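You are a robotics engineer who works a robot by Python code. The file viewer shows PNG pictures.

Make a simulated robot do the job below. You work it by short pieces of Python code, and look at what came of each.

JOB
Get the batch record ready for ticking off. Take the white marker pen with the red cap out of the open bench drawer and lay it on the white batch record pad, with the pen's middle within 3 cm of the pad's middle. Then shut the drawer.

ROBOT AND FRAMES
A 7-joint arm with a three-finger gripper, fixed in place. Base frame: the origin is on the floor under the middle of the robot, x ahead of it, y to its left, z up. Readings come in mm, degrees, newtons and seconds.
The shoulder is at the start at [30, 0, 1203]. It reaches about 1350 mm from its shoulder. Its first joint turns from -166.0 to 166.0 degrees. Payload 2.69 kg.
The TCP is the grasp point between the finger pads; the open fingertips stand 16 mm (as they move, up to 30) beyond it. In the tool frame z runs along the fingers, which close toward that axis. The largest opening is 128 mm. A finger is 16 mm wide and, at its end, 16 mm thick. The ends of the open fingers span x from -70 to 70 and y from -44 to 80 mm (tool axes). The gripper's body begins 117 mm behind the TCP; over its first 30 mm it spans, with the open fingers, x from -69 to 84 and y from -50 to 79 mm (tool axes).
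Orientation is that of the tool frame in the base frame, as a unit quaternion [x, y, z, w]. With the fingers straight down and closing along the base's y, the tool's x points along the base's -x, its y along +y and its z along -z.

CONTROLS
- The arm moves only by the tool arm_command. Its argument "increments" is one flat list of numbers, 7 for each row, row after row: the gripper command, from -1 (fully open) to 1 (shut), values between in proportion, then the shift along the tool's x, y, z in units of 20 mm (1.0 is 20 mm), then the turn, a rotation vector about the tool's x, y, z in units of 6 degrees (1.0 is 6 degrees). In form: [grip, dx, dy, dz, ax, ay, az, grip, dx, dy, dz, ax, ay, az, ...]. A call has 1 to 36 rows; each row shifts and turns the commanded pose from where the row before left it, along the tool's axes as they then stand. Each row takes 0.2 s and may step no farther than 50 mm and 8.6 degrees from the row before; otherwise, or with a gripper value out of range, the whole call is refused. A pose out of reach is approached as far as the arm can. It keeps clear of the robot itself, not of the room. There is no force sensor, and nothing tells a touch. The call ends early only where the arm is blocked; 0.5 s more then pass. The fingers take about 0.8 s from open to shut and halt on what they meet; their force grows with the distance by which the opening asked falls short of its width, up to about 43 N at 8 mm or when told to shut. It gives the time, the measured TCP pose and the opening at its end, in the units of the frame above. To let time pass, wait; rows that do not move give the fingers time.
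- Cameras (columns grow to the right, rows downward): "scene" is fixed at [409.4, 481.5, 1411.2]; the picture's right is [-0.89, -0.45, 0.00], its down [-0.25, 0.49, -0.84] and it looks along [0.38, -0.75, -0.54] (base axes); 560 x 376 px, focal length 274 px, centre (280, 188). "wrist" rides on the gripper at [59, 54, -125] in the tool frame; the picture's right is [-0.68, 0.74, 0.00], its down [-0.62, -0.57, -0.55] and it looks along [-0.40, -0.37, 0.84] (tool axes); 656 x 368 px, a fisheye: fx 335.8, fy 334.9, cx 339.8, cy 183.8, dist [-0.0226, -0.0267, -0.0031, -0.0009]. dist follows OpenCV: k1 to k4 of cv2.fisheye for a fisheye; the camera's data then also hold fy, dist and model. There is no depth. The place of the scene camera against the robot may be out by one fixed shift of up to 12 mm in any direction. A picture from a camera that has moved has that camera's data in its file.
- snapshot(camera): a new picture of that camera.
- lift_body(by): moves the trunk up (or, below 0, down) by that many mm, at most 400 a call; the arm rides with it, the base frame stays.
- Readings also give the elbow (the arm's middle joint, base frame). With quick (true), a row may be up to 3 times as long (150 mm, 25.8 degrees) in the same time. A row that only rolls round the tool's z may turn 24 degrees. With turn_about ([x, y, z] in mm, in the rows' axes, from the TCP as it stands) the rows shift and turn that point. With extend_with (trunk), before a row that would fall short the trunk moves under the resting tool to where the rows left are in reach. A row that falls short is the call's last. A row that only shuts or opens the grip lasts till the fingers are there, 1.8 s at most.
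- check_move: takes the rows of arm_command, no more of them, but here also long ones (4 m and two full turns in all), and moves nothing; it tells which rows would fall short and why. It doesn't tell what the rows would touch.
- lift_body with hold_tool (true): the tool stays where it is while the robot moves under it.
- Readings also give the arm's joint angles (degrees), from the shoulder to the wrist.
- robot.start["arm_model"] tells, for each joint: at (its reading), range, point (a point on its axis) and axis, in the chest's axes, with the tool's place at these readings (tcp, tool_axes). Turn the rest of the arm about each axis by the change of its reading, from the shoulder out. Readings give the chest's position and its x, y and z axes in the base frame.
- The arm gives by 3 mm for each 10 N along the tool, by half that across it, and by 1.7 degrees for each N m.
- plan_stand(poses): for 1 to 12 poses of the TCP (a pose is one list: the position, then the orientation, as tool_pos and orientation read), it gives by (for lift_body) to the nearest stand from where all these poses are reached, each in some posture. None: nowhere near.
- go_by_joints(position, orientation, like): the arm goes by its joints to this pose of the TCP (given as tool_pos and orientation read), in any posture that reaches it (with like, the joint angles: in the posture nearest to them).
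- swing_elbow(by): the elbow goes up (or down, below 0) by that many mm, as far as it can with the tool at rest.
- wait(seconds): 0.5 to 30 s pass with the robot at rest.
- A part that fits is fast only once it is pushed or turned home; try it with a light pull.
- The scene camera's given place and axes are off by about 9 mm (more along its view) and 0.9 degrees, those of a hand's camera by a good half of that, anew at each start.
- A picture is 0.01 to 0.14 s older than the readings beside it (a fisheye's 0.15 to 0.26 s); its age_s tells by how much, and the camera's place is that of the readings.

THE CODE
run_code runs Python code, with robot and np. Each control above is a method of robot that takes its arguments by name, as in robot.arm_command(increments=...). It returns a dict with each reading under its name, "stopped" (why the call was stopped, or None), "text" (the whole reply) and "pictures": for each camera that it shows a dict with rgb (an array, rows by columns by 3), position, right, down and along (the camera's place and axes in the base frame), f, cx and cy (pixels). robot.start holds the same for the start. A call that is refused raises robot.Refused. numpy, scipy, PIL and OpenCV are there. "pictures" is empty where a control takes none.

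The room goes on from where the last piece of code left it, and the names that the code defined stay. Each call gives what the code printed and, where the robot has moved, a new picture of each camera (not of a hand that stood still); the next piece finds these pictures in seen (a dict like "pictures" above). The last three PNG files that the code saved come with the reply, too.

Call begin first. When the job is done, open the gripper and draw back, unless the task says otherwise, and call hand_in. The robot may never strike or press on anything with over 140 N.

Request:
begin()

```text
The code runs in /workdir/runs/start0.
time_s: 0.0
tool_pos: [780.3, -65.1, 1117.3]
orientation: [0.0, 1.0, 0.0, -0.001]
opening: 128.1
joint angles: [4.9, 17.8, 24.7, 80.9, 0.0, 56.7, -4.9]
elbow: [332.4, -24.7, 1638.9]
trunk travel left (down, up): [-150.0, 200.0]
chest position: [0.9, -0.5, 1203.3]
chest axes: [[1.0, -0.0002, -0.0001], [0.0002, 1.0, 0.0], [0.0001, 0.0, 1.0]]
at 0 s; pictures: scene, wrist
```

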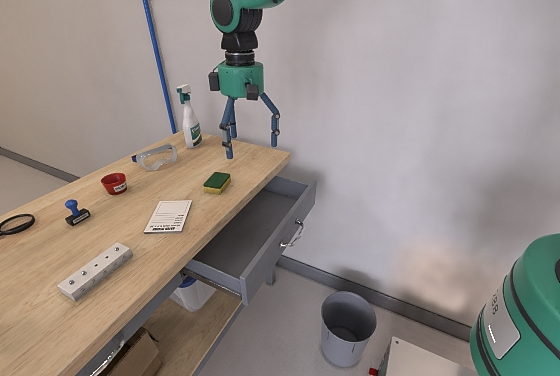

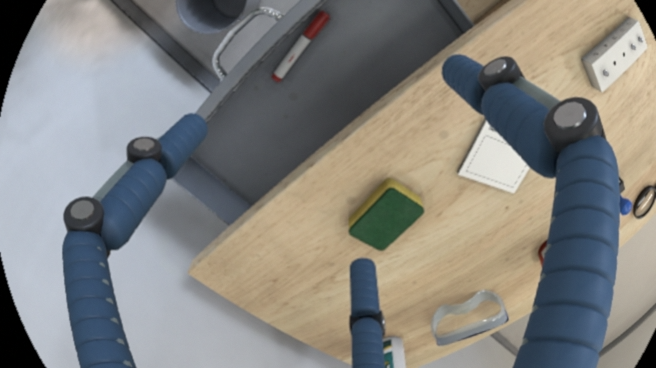

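```python
import cv2, json
from PIL import Image
print(robot.start.keys())
for k,v in robot.start.items():
    if k!='pictures': print(k, v)
for c,p in robot.start['pictures'].items():
    print(c, {k:(v if k!='rgb' else v.shape) for k,v in p.items()})
def save(p,name,s=2,crop=None):
    im=p['rgb']
    if crop: im=im[crop[1]:crop[3],crop[0]:crop[2]]
    im=cv2.resize(np.ascontiguousarray(im),None,fx=s,fy=s,interpolation=cv2.INTER_CUBIC)
    Image.fromarray(im).save(name)
P0=robot.start['pictures']
save(P0['scene'],'s0.png',4,(120,130,360,330))
save(P0['wrist'],'w0.png',2)
```

```text
dict_keys(['stopped', 'text', 'time_s', 'tool_pos', 'orientation', 'opening', 'joint angles', 'elbow', 'trunk travel left (down, up)', 'chest position', 'chest axes', 'pictures', 'arm_model'])
stopped None
text time_s: 0.0
tool_pos: [780.3, -65.1, 1117.3]
orientation: [0.0, 1.0, 0.0, -0.001]
opening: 128.1
joint angles: [4.9, 17.8, 24.7, 80.9, 0.0, 56.7, -4.9]
elbow: [332.4, -24.7, 1638.9]
trunk travel left (down, up): [-150.0, 200.0]
chest position: [0.9, -0.5, 1203.3]
chest axes: [[1.0, -0.0002, -0.0001], [0.0002, 1.0, 0.0], [0.0001, 0.0, 1.0]]
time_s 0.0
tool_pos [780.3, -65.1, 1117.3]
orientation [0.0, 1.0, 0.0, -0.001]
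opening 128.1
joint angles [4.9, 17.8, 24.7, 80.9, 0.0, 56.7, -4.9]
elbow [332.4, -24.7, 1638.9]
trunk travel left (down, up) [-150.0, 200.0]
chest position [0.9, -0.5, 1203.3]
chest axes [[1.0, -0.0002, -0.0001], [0.0002, 1.0, 0.0], [0.0001, 0.0, 1.0]]
arm_model {'at': [4.87, 17.81, 24.67, 80.86, 0.0, 56.67, -4.85], 'range': [[-164.0, 164.0], [-84.0, 118.0], [-26.0, 95.0], [2.0, 147.0], [-164.0, 164.0], [-115.0, 115.0], [-172.0, 172.0]], 'point': [[29.9, 0.0, -177.7], [29.9, 0.0, 0.3], [113.8, -7.2, 262.7], [332.3, -25.8, 435.6], [492.5, -39.4, 383.7], [780.5, -63.9, 193.6], [780.5, -63.9, 123.6]], 'axis': [[0.0001, 0.0, -1.0], [0.0848, 0.9964, 0.0], [0.0848, 0.9964, 0.0], [0.0848, 0.9964, 0.0], [0.8325, -0.0708, -0.5495], [0.0848, 0.9964, 0.0], [0.0, 0.0, -1.0]], 'slides': [False, False, False, False, False, False, False], 'tcp': [780.6, -63.9, -86.4], 'tool_axes': [[-1.0, 0.0002, 0.0], [0.0002, 1.0, 0.0], [0.0, 0.0, -1.0]]}
scene {'position': array([ 409.4,  481.5, 1411.2]), 'right': array([-0.8927, -0.4506,  0.    ]), 'down': array([-0.2455,  0.4864, -0.8385]), 'along': array([ 0.3778, -0.7486, -0.5448]), 'f': 273.5, 'cx': 280.0, 'cy': 188.0, 'age_s': 0.093, 'rgb': (376, 560, 3)}
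wrist {'position': array([ 722. ,   -9.4, 1240.3]), 'right': array([6.769e-01, 7.360e-01, 1.000e-04]), 'down': array([ 0.6152, -0.566 ,  0.5489]), 'along': array([ 0.4041, -0.3715, -0.8359]), 'f': 335.8, 'cx': 339.8, 'cy': 183.8, 'fy': 334.9, 'dist': array([-0.0226, -0.0267, -0.0031, -0.0009]), 'model': 'fisheye', 'age_s': 0.223, 'rgb': (368, 656, 3)}
at 0 s; pictures: s0.png, w0.png
```

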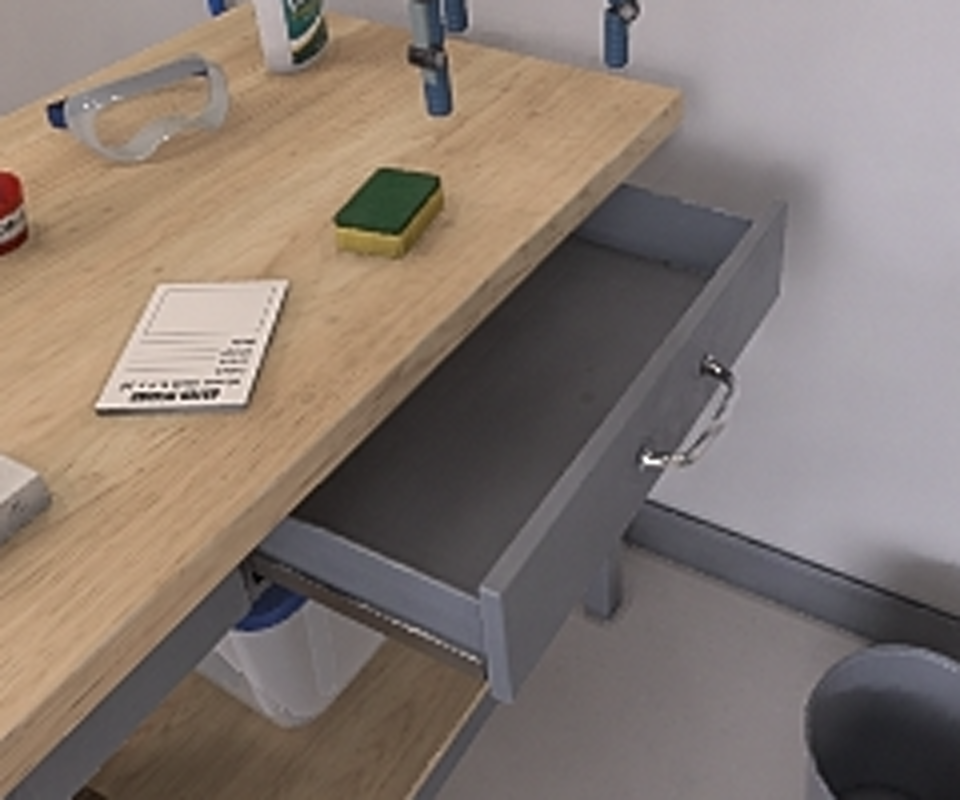

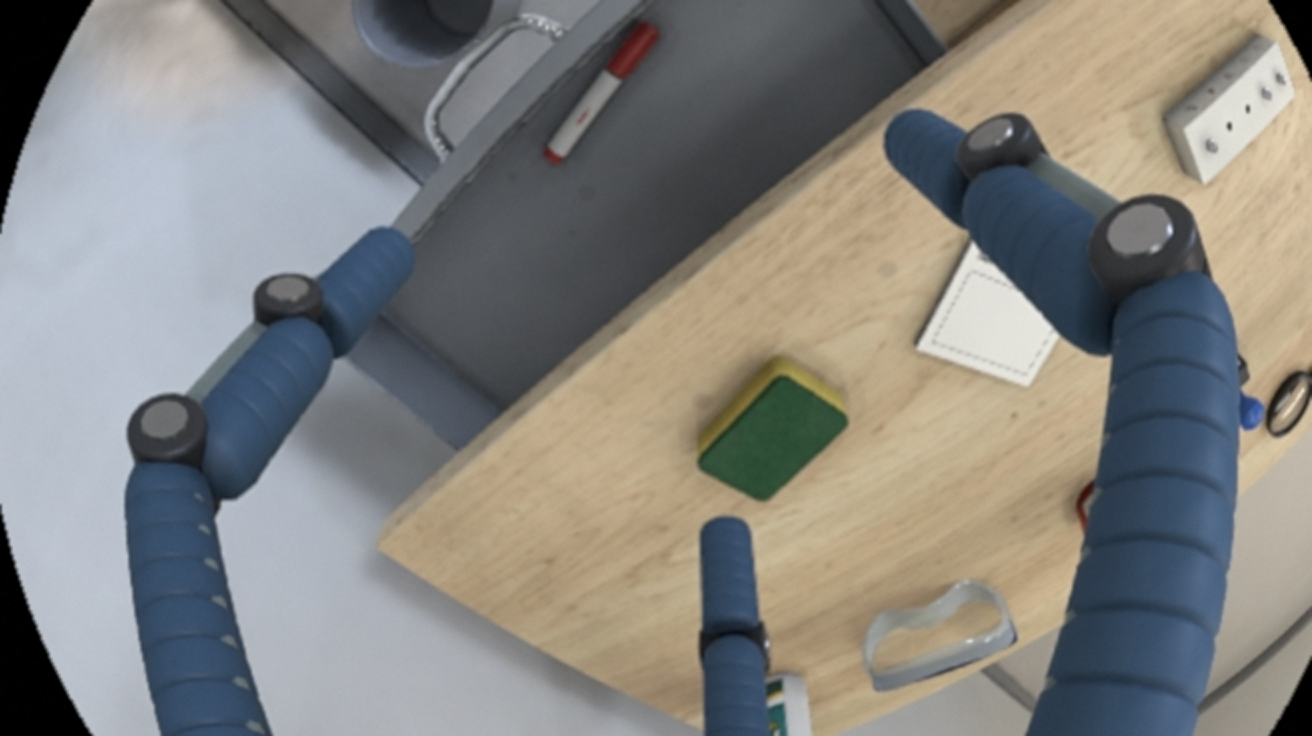

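```python
from scipy.spatial.transform import Rotation as Rot
def ray(p,u,v):
    if p.get('model')=='fisheye':
        K=np.array([[p['f'],0,p['cx']],[0,p['fy'],p['cy']],[0,0,1.]])
        xd=(u-p['cx'])/p['f']; yd=(v-p['cy'])/p['fy']; td=np.hypot(xd,yd); k=p['dist']; t=td
        for _ in range(30):
            f=t*(1+k[0]*t**2+k[1]*t**4+k[2]*t**6+k[3]*t**8)-td
            df=1+3*k[0]*t**2+5*k[1]*t**4+7*k[2]*t**6+9*k[3]*t**8
            t-=f/df
        s=np.sin(t)/max(td,1e-9); d=np.array([xd*s,yd*s,np.cos(t)])
    else:
        d=np.array([(u-p['cx'])/p['f'],(v-p['cy'])/p['f'],1.])
    w=d[0]*p['right']+d[1]*p['down']+d[2]*p['along']
    return np.array(p['position'],float),w/np.linalg.norm(w)
def proj(p,X):
    d=np.array(X,float)-p['position']; x,y,z=d@p['right'],d@p['down'],d@p['along']
    if p.get('model')=='fisheye':
        r=np.hypot(x,y); t=np.arctan2(r,z); k=p['dist']
        td=t*(1+k[0]*t**2+k[1]*t**4+k[2]*t**6+k[3]*t**8)
        return np.array([p['cx']+p['f']*td*x/max(r,1e-9),p['cy']+p['fy']*td*y/max(r,1e-9)])
    return np.array([p['cx']+p['f']*x/z,p['cy']+p['f']*y/z])
def onz(p,u,v,z):
    o,d=ray(p,u,v); return o+d*(z-o[2])/d[2]
def tri(obs):
    A=np.zeros((3,3));b=np.zeros(3);R=[ray(*o) for o in obs]
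    for o,d in R:
        M=np.eye(3)-np.outer(d,d);A+=M;b+=M@o
    X=np.linalg.solve(A,b)
    return X.round(1),[round(float(np.linalg.norm(np.cross(X-o,d))),1) for o,d in R]
S,W=P0['scene'],P0['wrist']
def s4(x,y): return (S,120+(x+.5)/4-.5,130+(y+.5)/4-.5)
def w2(x,y): return (W,(x+.5)/2-.5,(y+.5)/2-.5)
print('bench corner',tri([s4(682,92),w2(379,547)]))
print('pad c1',tri([s4(289,280),w2(918,347)]))
print('pad c2',tri([s4(158,284),w2(1029,385)]))
print('sponge',tri([s4(441,175),w2(699,464)]),tri([s4(380,168),w2(765,500)]))
print('handle',tri([s4(708,365),w2(445,158)]),tri([s4(647,460),w2(562,32)]))
```

```text
bench corner (array([ 841.7, -459.6,  911.2]), [5.0, 5.0])
pad c1 (array([989.4, -40.4, 890.1]), [5.9, 5.9])
pad c2 (array([1084.3,    8.9,  884.7]), [7.4, 7.4])
sponge (array([ 937.9, -185.8,  929.2]), [5.1, 5.1]) (array([1000.3, -180.2,  921.4]), [6.6, 6.6])
handle (array([ 693.7, -212.6,  786.8]), [0.1, 0.1]) (array([692.3, -89.1, 780.8]), [0.1, 0.1])
at 0 s; pictures: none, as the robot has not moved
```

```python
cur=dict(robot.start)
GRIP=-1.0
def pose(r=None):
    r=r or cur
    return np.array(r['tool_pos'],float),Rot.from_quat(r['orientation'])
def rows_to(p0,R0,p1,R1,grip,step=30,astep=6,n=None):
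    dR=(R0.inv()*R1).as_rotvec()
    if n is None: n=max(1,int(np.ceil(np.linalg.norm(p1-p0)/step)),int(np.ceil(np.degrees(np.linalg.norm(dR))/astep)))
    rows=[];R=R0
    for i in range(n):
        d=R.inv().apply((p1-p0)/n)
        rows.append([grip,*(d/20),*(np.degrees(dR/n)/6)])
        R=R*Rot.from_rotvec(dR/n)
    return rows
def send(rows,**k):
    global cur
    for i in range(0,len(rows),36):
        r=robot.arm_command(increments=[float(x) for row in rows[i:i+36] for x in row],**k)
        cur=r
        if r['stopped']: print('STOPPED',r['stopped'],r['text']);break
    return r
def move(p,R=None,grip=None,step=30,astep=6,quiet=False):
    global GRIP
    if grip is not None: GRIP=grip
    p0,R0=pose()
    if R is None: R=R0
    r=send(rows_to(p0,R0,np.array(p,float),R,GRIP,step,astep))
    p1,R1=pose()
    if not quiet: print('t',r['time_s'],'pos',p1,'err',(p1-p).round(1),'ang err',np.degrees((R1*R.inv()).as_rotvec()).round(2),'open',r['opening'],'j',r['joint angles'])
    return r
def down(yaw=0): return Rot.from_euler('z',yaw,degrees=True)*Rot.from_quat([0,1,0,0])
V={'0':dict(W,tp=pose()[0],tR=pose()[1])}
def snap(name,s=2):
    robot.wait(seconds=0.5)
    r=robot.snapshot(camera='wrist'); p=r['pictures']['wrist']
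    p=dict(p,tp=pose()[0],tR=pose()[1]); V[name]=p; save(p,'w_%s.png'%name,s); return p
move([600,-40,1117],down()); snap('1')
move([760,130,1117],down()); snap('2')
move([920,100,1117],down()); snap('3')
```

```text
t 1.9 pos [ 600.9  -38.8 1113.8] err [ 0.9  1.2 -3.2] ang err [ 0.   -0.23  0.11] open 128.1 j [3.9, -2.1, 30.5, 103.3, 0.0, 48.1, -3.9]
t 4.5 pos [ 759.1  129.8 1118.7] err [-0.9 -0.2  1.7] ang err [-0.11  0.23  0.  ] open 128.1 j [-10.2, 16.3, 25.2, 82.3, -0.2, 56.5, 10.3]
t 6.6 pos [ 920.3   98.8 1117.9] err [ 0.3 -1.2  0.9] ang err [0.   0.11 0.11] open 128.1 j [-6.4, 36.3, 17.0, 59.5, 0.1, 67.4, 6.3]
at 7 s; pictures: scene, wrist, w_1.png, w_2.png, w_3.png
```

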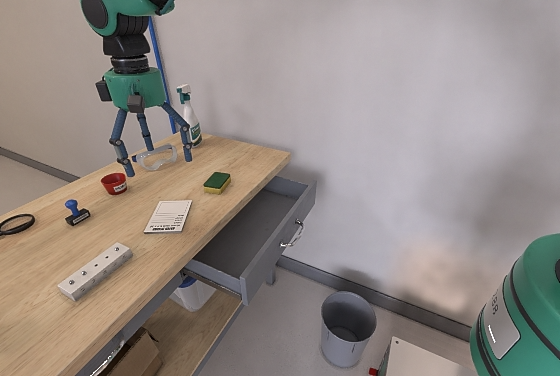

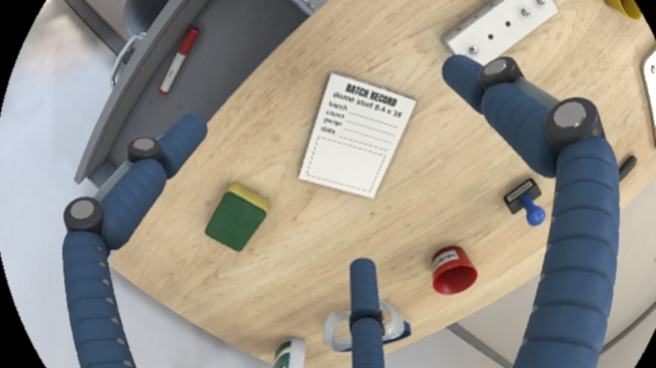

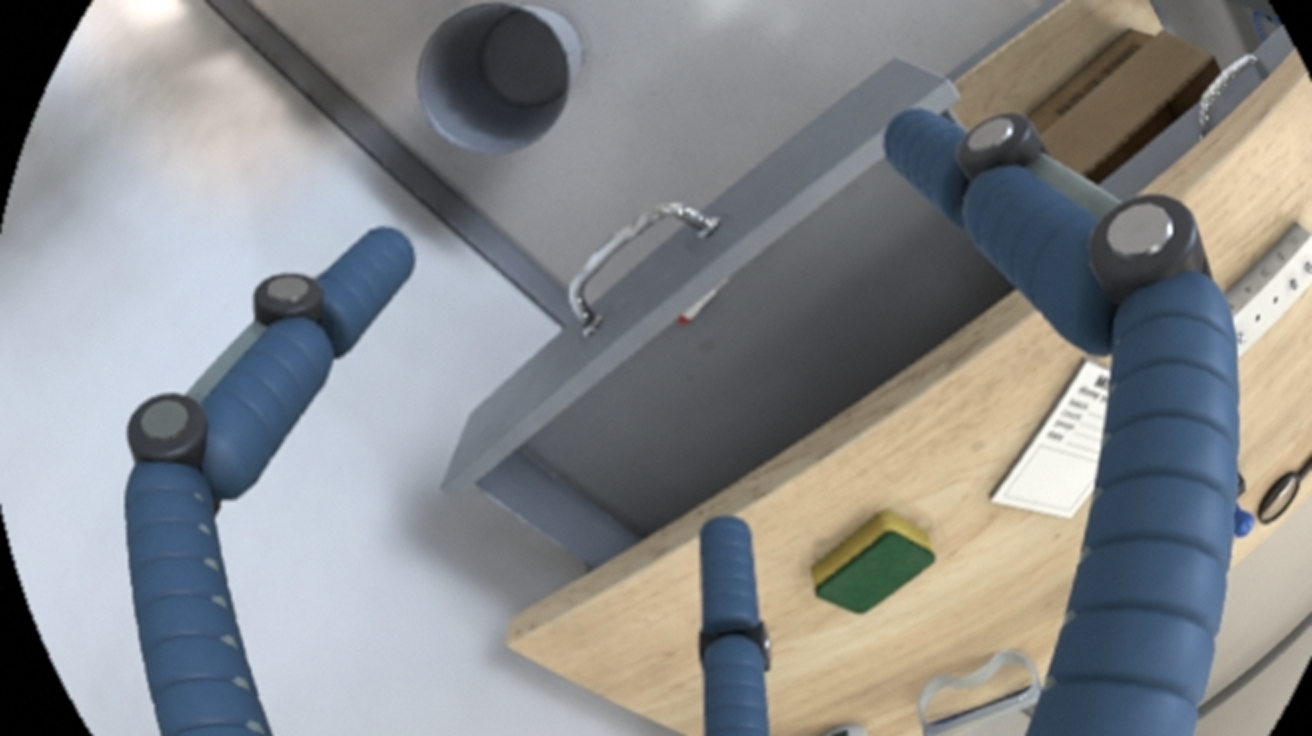

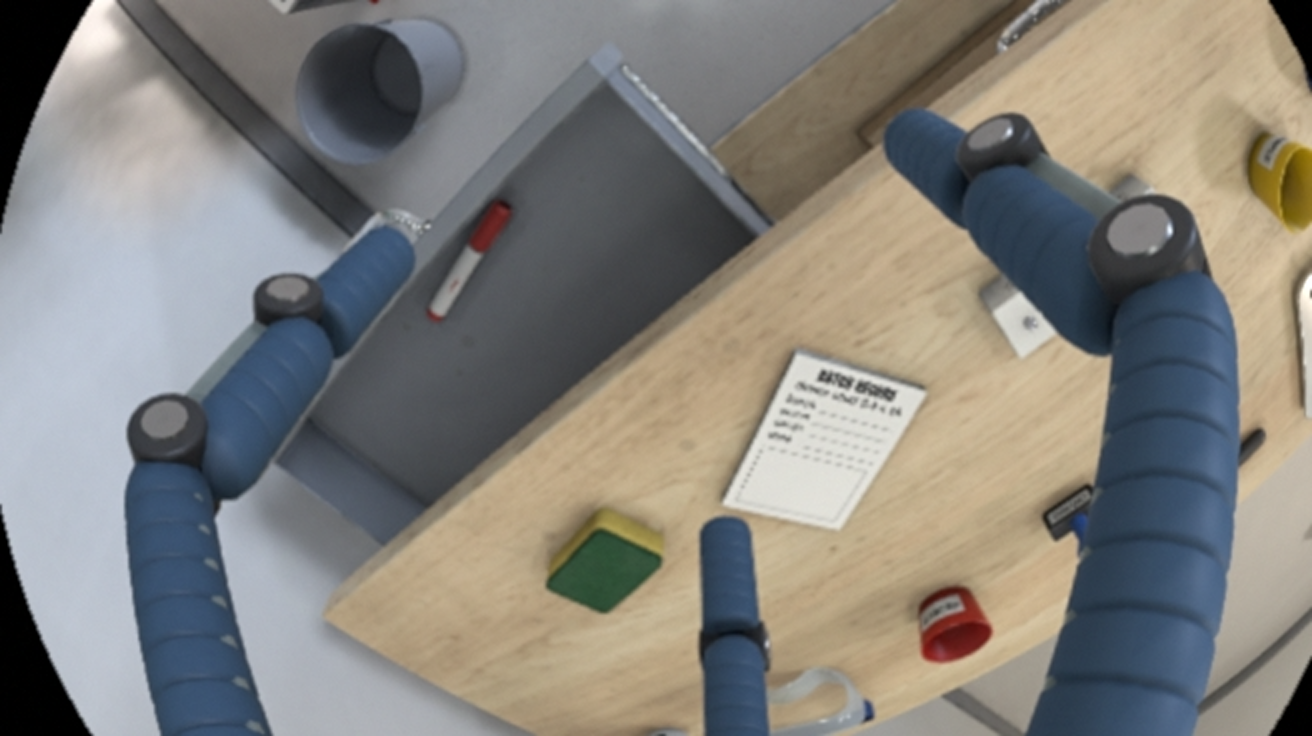

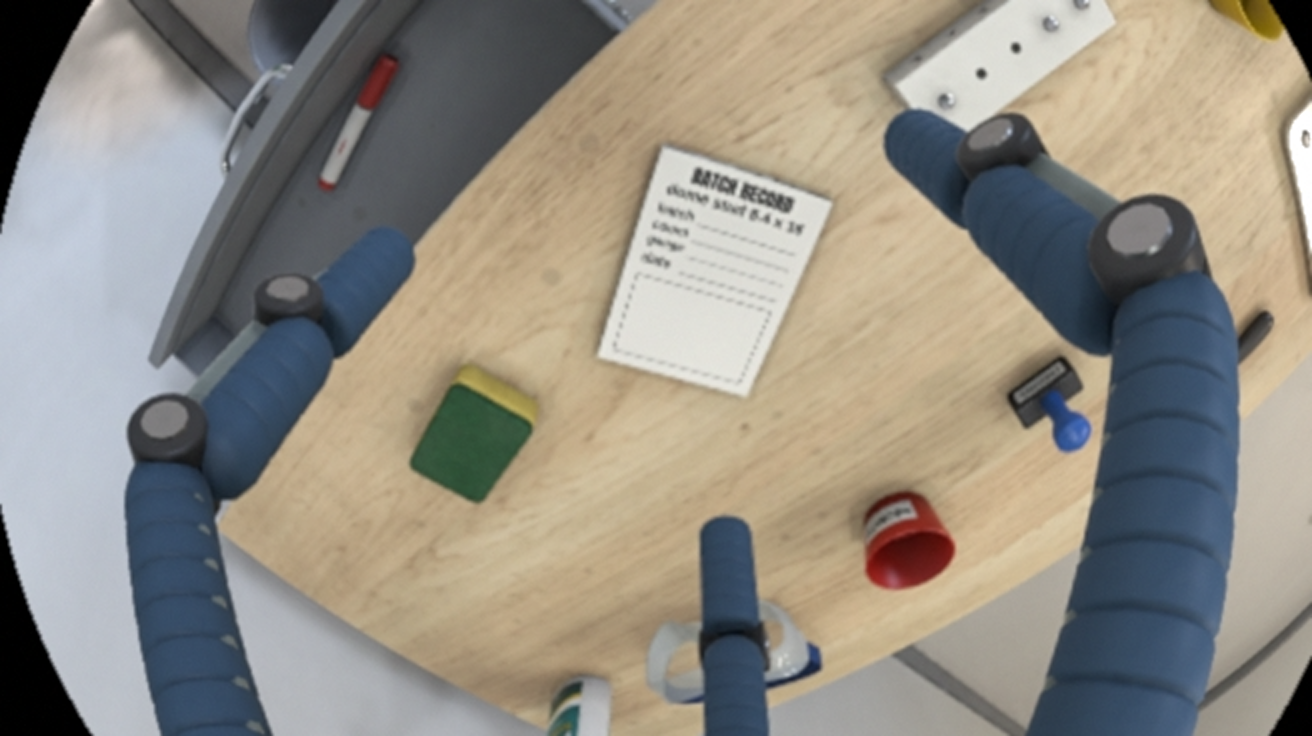

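```python
def w(n,x,y,s=2): return (V[n],(x+.5)/s-.5,(y+.5)/s-.5)
print('bench corner',tri([w('0',379,547),w('1',508,645),w('2',325,617)]))
print('pad c1',tri([w('0',918,347),w('1',992,499),w('2',724,503),w('3',598,355)]))
print('pad c2',tri([w('0',1029,385),w('1',1070,518),w('2',839,529),w('3',747,396)]))
print('pad c3',tri([w('2',925,390),w('3',832,202)]))
print('pad c4',tri([w('1',1086,361),w('2',796,351),w('3',663,146)]))
print('pen tail',tri([w('0',552,158),w('1',684,320),w('2',435,316),w('3',326,186)]))
print('pen cap',tri([w('0',650,28),w('2',503,205),w('3',388,60)]))
print('front corner -y',tri([w('1',442,488),w('3',149,360)]))
print('front corner +y',tri([w('1',945,78),w('2',590,60)]))
move([860,-60,1100],down(60)); snap('4')
move([860,-60,1100],down(120)); snap('5')
move([860,-60,1100],down(-60),astep=8); snap('6')
```

```text
bench corner (array([ 865.1, -533.2,  852.4]), [0.8, 0.3, 0.6])
pad c1 (array([998.3, -44.6, 868. ]), [0.7, 0.9, 0.9, 0.8])
pad c2 (array([1089. ,    6.3,  869.6]), [1.5, 1.7, 0.1, 0.3])
pad c3 (array([1016.9,  133.7,  865.9]), [0.2, 0.2])
pad c4 (array([925.1,  82.1, 866.9]), [0.7, 0.8, 0.2])
pen tail (array([ 756.6, -179.8,  717.7]), [1.1, 1.1, 1.1, 1.1])
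pen cap (array([732.7, -50.9, 714.1]), [0.7, 1.3, 1.4])
front corner -y (array([ 697.8, -429.3,  809. ]), [0.6, 0.6])
front corner +y (array([697.8, 108.6, 810.7]), [0.3, 0.3])
t 9.4 pos [ 859.7  -59.5 1098.4] err [-0.3  0.5 -1.6] ang err [ 0.39 -0.44 -0.16] open 128.1 j [4.2, 27.4, 22.0, 70.4, 0.5, 59.7, -64.4]
t 12.5 pos [ 860.2  -59.9 1098.8] err [ 0.2  0.1 -1.2] ang err [-0.2   0.11  0.1 ] open 128.1 j [4.0, 27.7, 21.9, 70.0, -0.4, 60.6, -123.9]
t 15.7 pos [ 859.4  -56.9 1099.4] err [-0.6  3.1 -0.6] ang err [  -0.47   -1.39 -130.21] open 128.1 j [3.6, 28.9, 21.2, 71.6, -1.4, 58.0, -172.6]
at 16 s; pictures: scene, wrist, w_4.png, w_5.png, w_6.png
```

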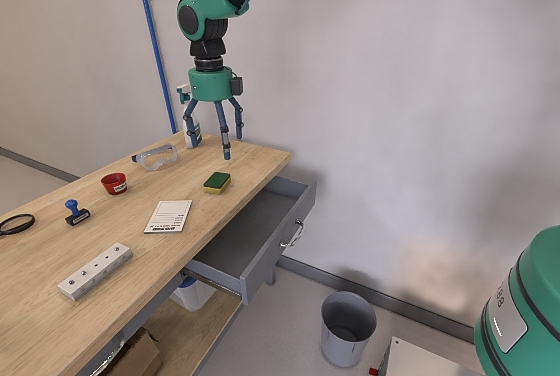

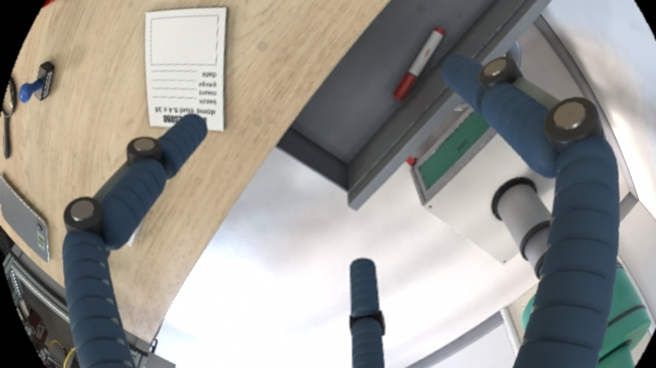

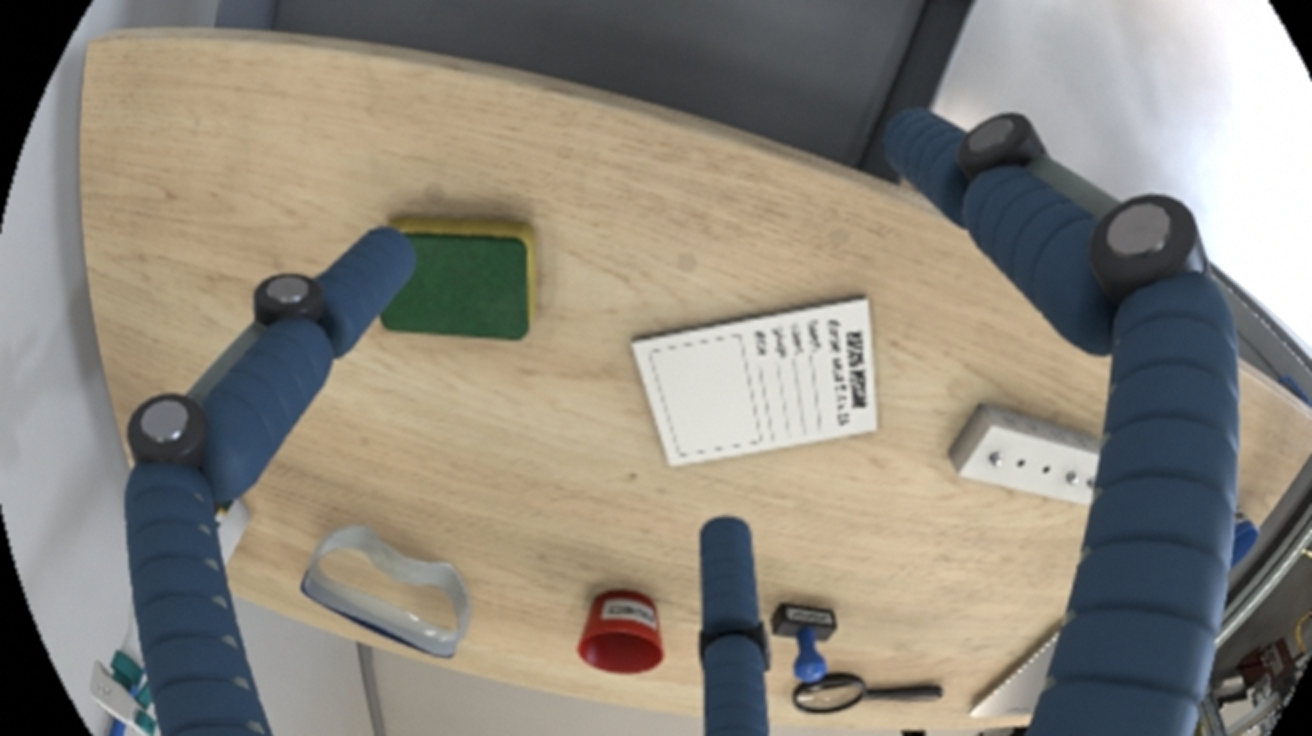

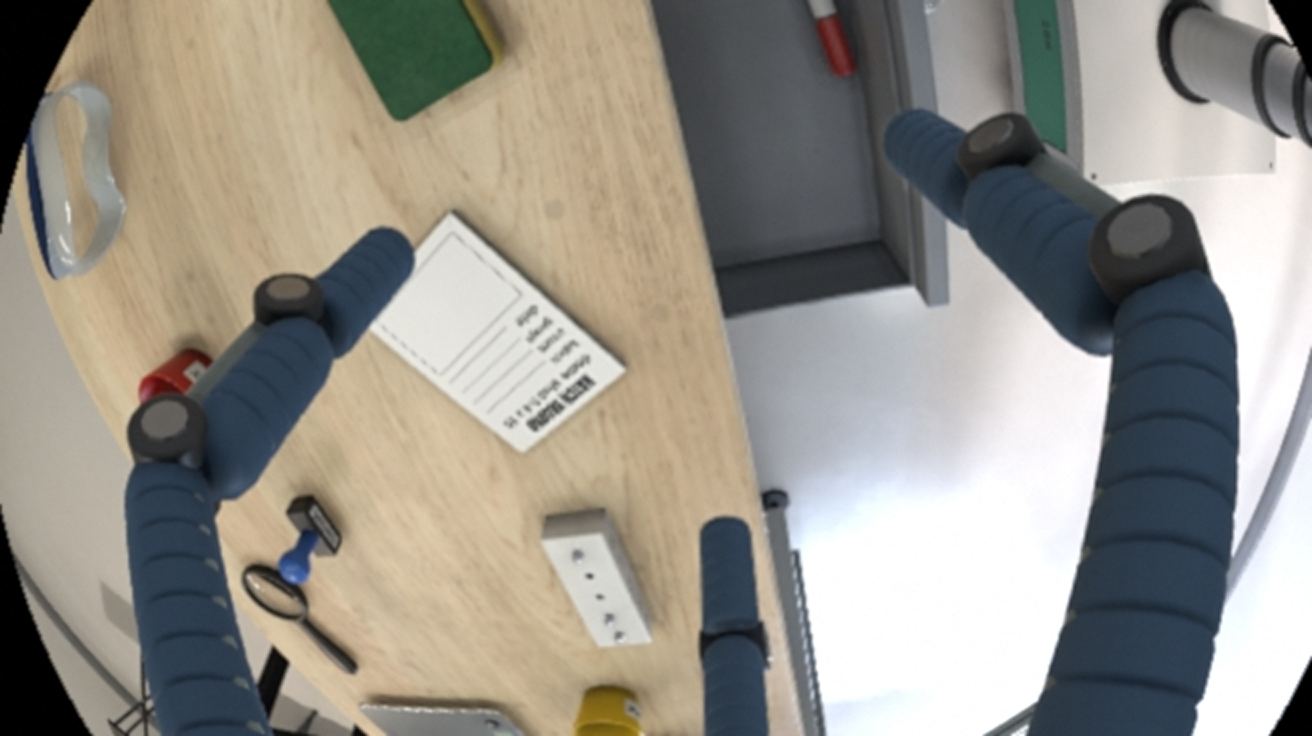

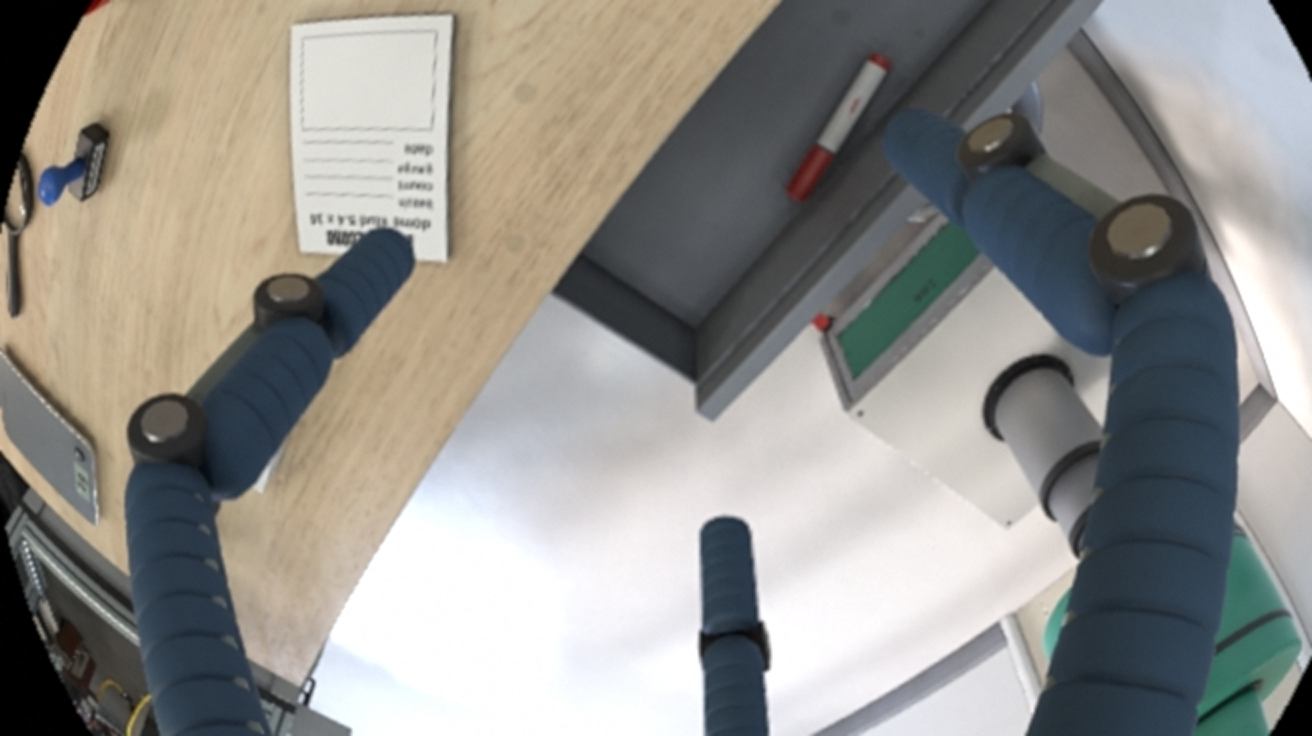

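```python
from scipy.optimize import least_squares
OBS={
'bc':[('0',379,547),('1',508,645),('2',325,617),('4',88,42)],
'c1':[('0',918,347),('1',992,499),('2',724,503),('3',598,355),('4',633,342),('5',452,213),('6',453,15)],
'c2':[('0',1029,385),('1',1070,518),('2',839,529),('3',747,396),('4',672,466),('6',292,25)],
'c3':[('2',925,390),('3',832,202),('4',877,429),('5',523,452),('6',300,252)],
'c4':[('1',1086,361),('2',796,351),('3',663,146),('4',866,299),('5',625,370),('6',446,261)],
'spot1':[('0',887,269),('1',978,446),('2',686,445),('3',550,276),('4',686,262),('5',554,209),('6',524,92)],
'spot2':[('2',743,367),('3',581,172),('4',838,236),('5',659,312),('6',515,242)],
'spot3':[('0',1016,415),('3',745,427),('4',632,476)],
'dspot':[('0',586,193),('1',707,346),('2',467,340),('3',360,213),('6',841,18)],
'tail':[('0',552,158),('1',684,320),('2',435,316),('3',326,186),('6',880,61)],
'cap':[('0',650,28),('2',503,205),('3',388,60),('5',844,72),('6',796,196)],
'fo+':[('1',945,78),('2',590,60),('5',948,303),('6',712,420)],
'fo-':[('1',442,488),('3',149,360)],
'hole1':[('0',1229,126),('3',981,73),('4',1020,463),('5',589,576)],
'hole2':[('0',1248,109),('3',1015,48),('4',1046,469),('5',599,597)],
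}
def corr(p,x):
    R=p['tR']; dR=R*Rot.from_rotvec(np.radians(x[3:6]))*R.inv()
    q=dict(p); q['position']=p['position']+R.apply(x[:3])
    for k in('right','down','along'): q[k]=dR.apply(p[k])
    return q
def BA():
    names=list(OBS); X0=np.array([tri([w(*o) for o in OBS[n]])[0] for n in names])
    def res(z):
        C={k:corr(p,z[:6]) for k,p in V.items()}; r=[]
        for i,n in enumerate(names):
            for o in OBS[n]:
                _,u,v=w(*o); r+=list((proj(C[o[0]],z[6+3*i:9+3*i])-[u,v])/0.7)
        return np.r_[r,z[:3]/4,z[3:6]/0.4]
    s=least_squares(res,np.r_[np.zeros(6),X0.ravel()],loss='soft_l1')
    print('cal',s.x[:6].round(2),'rms',np.sqrt(np.mean(s.fun**2)).round(2))
    print('sd',np.sqrt(np.diag(np.linalg.inv(s.jac.T@s.jac)))[:6].round(2))
    PT={n:s.x[6+3*i:9+3*i] for i,n in enumerate(names)}
    for n in names: print(n,PT[n].round(1))
    return s.x[:6],PT
CAL,PT=BA()
print([np.linalg.norm(PT[a]-PT[b]).round(1) for a,b in[('c1','c2'),('c2','c3'),('c3','c4'),('c4','c1')]])
move([860,-60,1100],down(150))
```

```text
cal [-1.53  1.31  0.25  0.12  0.17  0.04] rms 1.57
sd [0.89 1.01 3.97 0.12 0.11 0.09]
bc [ 863.7 -530.5  854.4]
c1 [998.9 -45.1 866.3]
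c2 [1089.3    6.8  868.6]
c3 [1015.9  134.4  868.1]
c4 [925.8  82.6 866.6]
spot1 [939.7 -28.9 859.7]
spot2 [896.5  45.2 873.1]
spot3 [1115.5  -15.   859.9]
dspot [ 797.5 -186.2  704.3]
tail [ 755.9 -178.6  719.8]
cap [733.  -50.4 715.6]
fo+ [697.5 109.2 812.7]
fo- [ 697.6 -428.5  810.1]
hole1 [1001.7  251.4  887.6]
hole2 [1001.4  278.7  888.6]
[np.float64(104.2), np.float64(147.2), np.float64(103.9), np.float64(147.1)]
t 17.4 pos [ 860.4  -59.3 1099.4] err [ 0.4  0.7 -0.6] ang err [-0.3   0.2  -0.02] open 128.1 j [4.0, 29.3, 21.1, 71.1, -0.4, 58.7, -153.8]
at 17 s; pictures: scene, wrist
```

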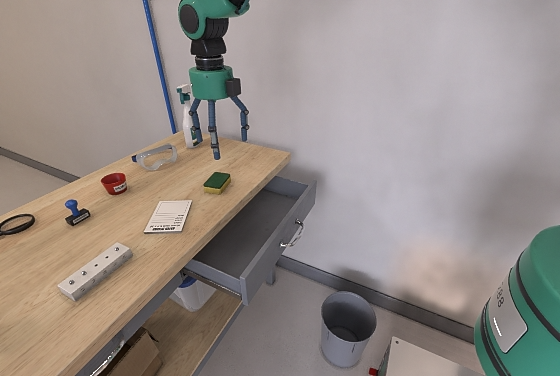

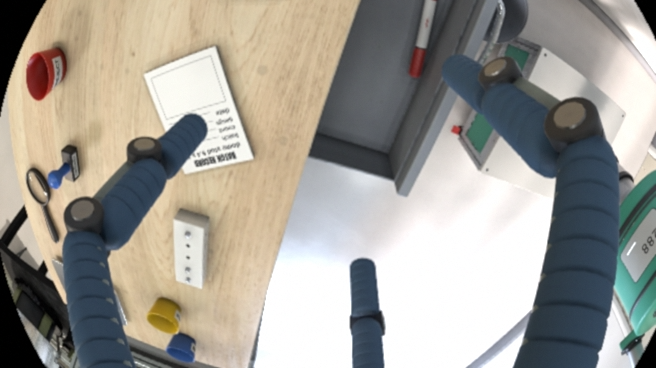

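```python
del OBS['spot2'][0]
move([600,150,1120],down(120))
G={}
ims=[]
for g in(-1,0,0.3,0.6,1):
    GRIP=g; send([[g,0,0,0,0,0,0]]*2); robot.wait(seconds=0.8)
    r=robot.snapshot(camera='scene'); r2=robot.snapshot(camera='wrist'); cur=robot.wait(seconds=0.5)
    G[g]=dict(s=r['pictures']['scene'],w=dict(r2['pictures']['wrist'],tp=pose()[0],tR=pose()[1]),o=cur['opening'])
    print(g,cur['opening'],cur['tool_pos'])
c=proj(S,pose()[0]); print(c)
x0,y0=int(c[0])-70,int(c[1])-130
im=np.hstack([cv2.resize(np.ascontiguousarray(G[g]['s']['rgb'][y0:y0+170,x0:x0+140]),None,fx=4,fy=4,interpolation=cv2.INTER_CUBIC) for g in(-1,0.3,1)])
Image.fromarray(im).save('g.png')
im=np.vstack([np.hstack([G[0]['w']['rgb'],G[0.3]['w']['rgb']]),np.hstack([G[0.6]['w']['rgb'],G[1]['w']['rgb']])])
Image.fromarray(im).save('gw.png')
```

```text
t 20.3 pos [ 598.2  148.3 1122.5] err [-1.8 -1.7  2.5] ang err [ 0.26 -0.02 -0.  ] open 128.1 j [-14.5, 0.6, 29.4, 102.3, 0.4, 47.5, -105.7]
-1 128.1 [598.4, 148.0, 1122.5]
0 64.3 [598.6, 148.1, 1122.3]
0.3 44.3 [598.7, 148.2, 1122.9]
0.6 25.2 [599.4, 148.5, 1121.4]
1 2.3 [599.5, 148.6, 1121.1]
[268.75484589 207.78524121]
at 32 s; pictures: scene, wrist, g.png, gw.png
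```

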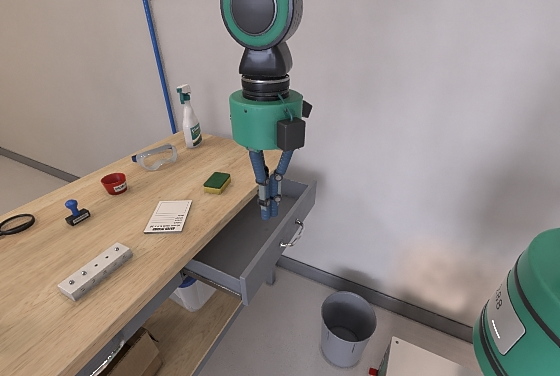

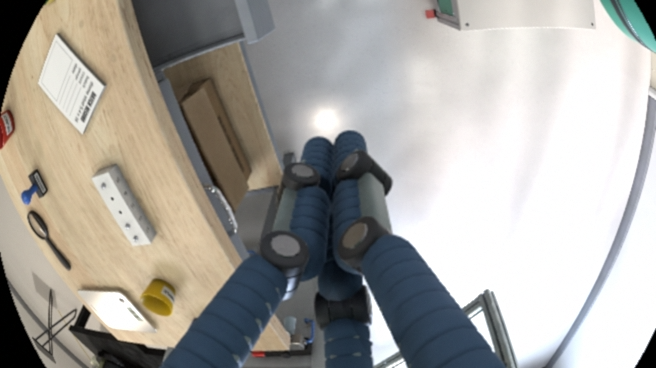

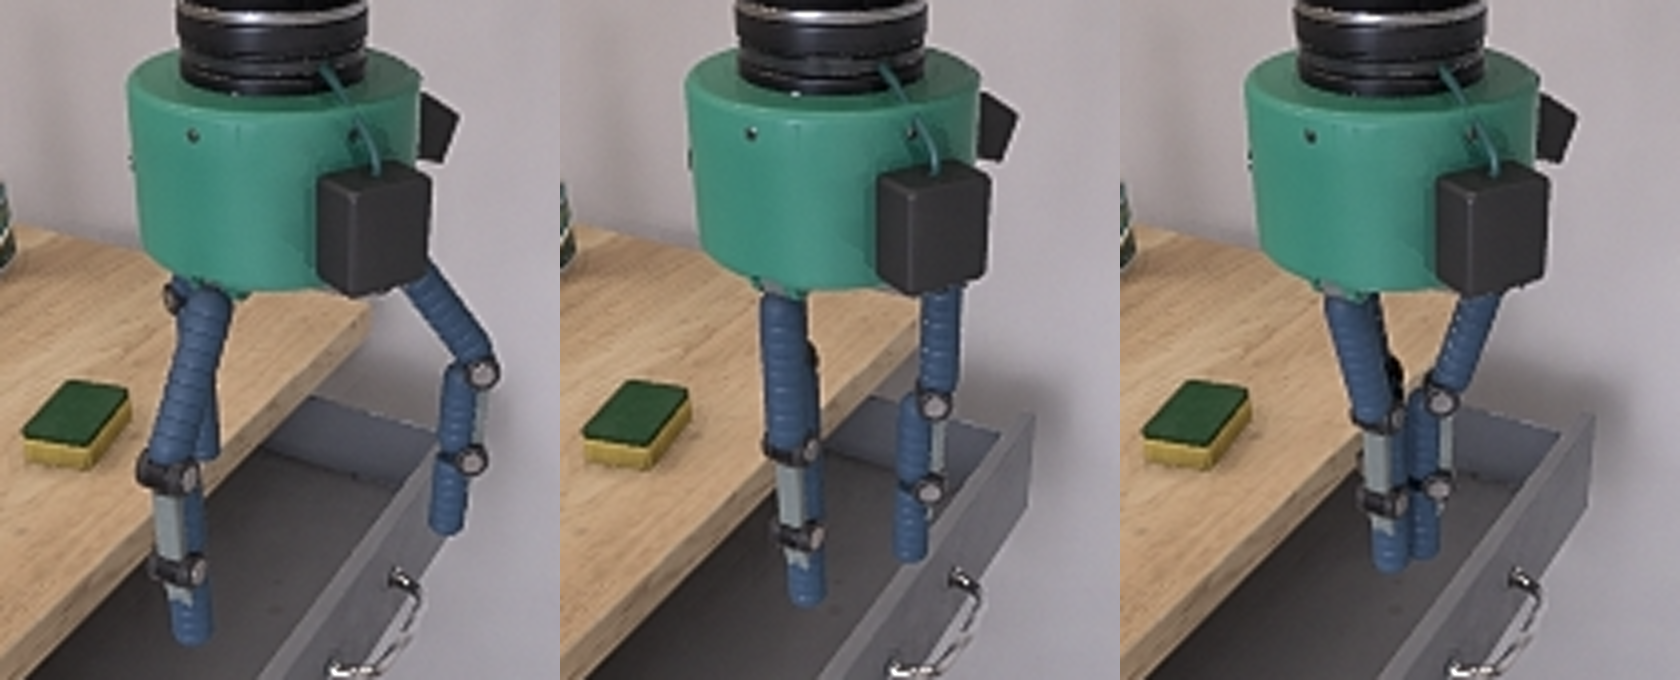

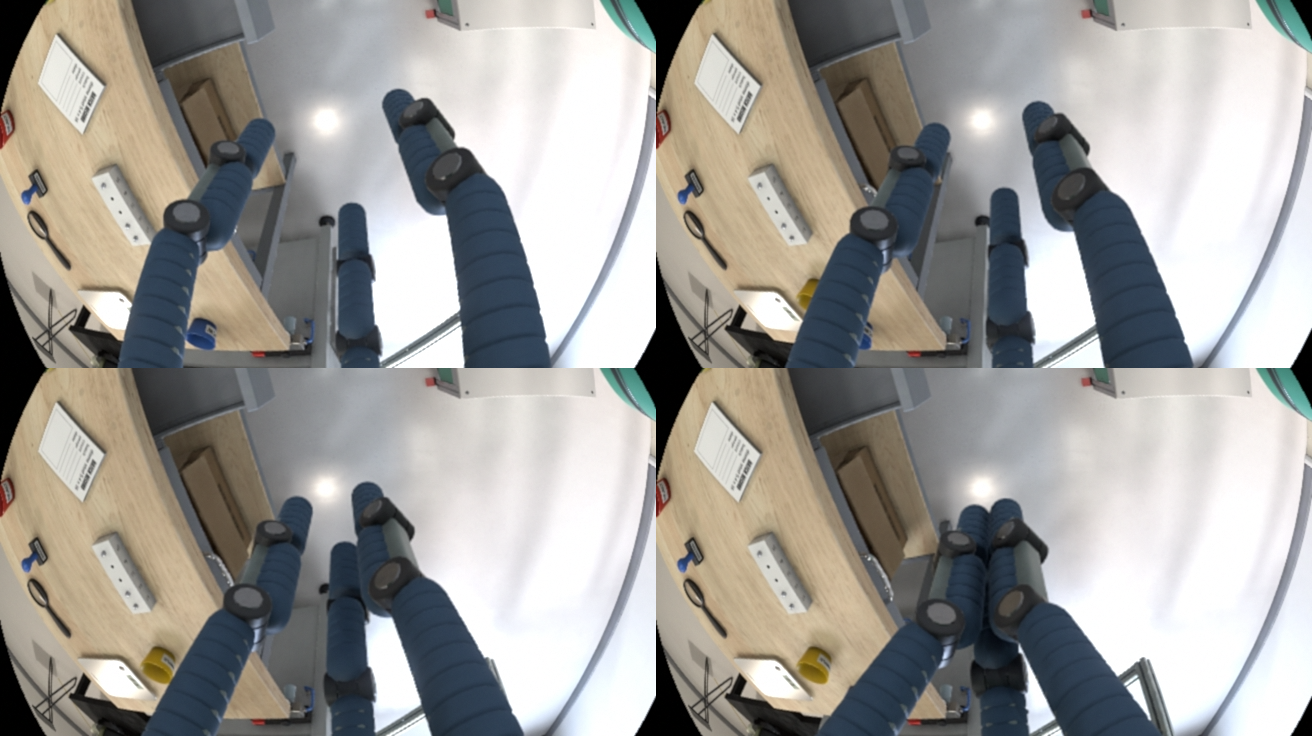

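```python
move([770,-130,1000],down(100),grip=-1)
move([775,-140,900],down(100)); snap('7')
move([775,-150,900],down(170),astep=8); snap('8')
move([780,-110,900],down(30),astep=8); snap('9')
```

```text
t 35.0 pos [ 769.5 -129.2 1002.6] err [-0.5  0.8  2.6] ang err [-0.12  0.4   0.07] open 127.6 j [9.9, 23.4, 28.5, 81.8, -0.1, 46.7, -109.8]
t 36.4 pos [ 777.3 -140.4  900.9] err [ 2.3 -0.4  0.9] ang err [-0.22 -0.26 -0.02] open 127.6 j [10.6, 29.2, 31.4, 79.5, -0.4, 39.6, -110.3]
t 39.6 pos [ 773.7 -146.9  899.3] err [-1.3  3.1 -0.7] ang err [-1.71  0.15 -5.4 ] open 127.6 j [10.6, 33.3, 26.4, 83.0, -2.8, 37.2, -172.8]
t 44.0 pos [ 779.3 -111.5  900.9] err [-0.7 -1.5  0.9] ang err [-0.25  0.05 -0.34] open 127.6 j [8.3, 32.7, 27.5, 82.0, -0.5, 37.7, -37.7]
at 44 s; pictures: scene, wrist, w_7.png, w_8.png, w_9.png
```

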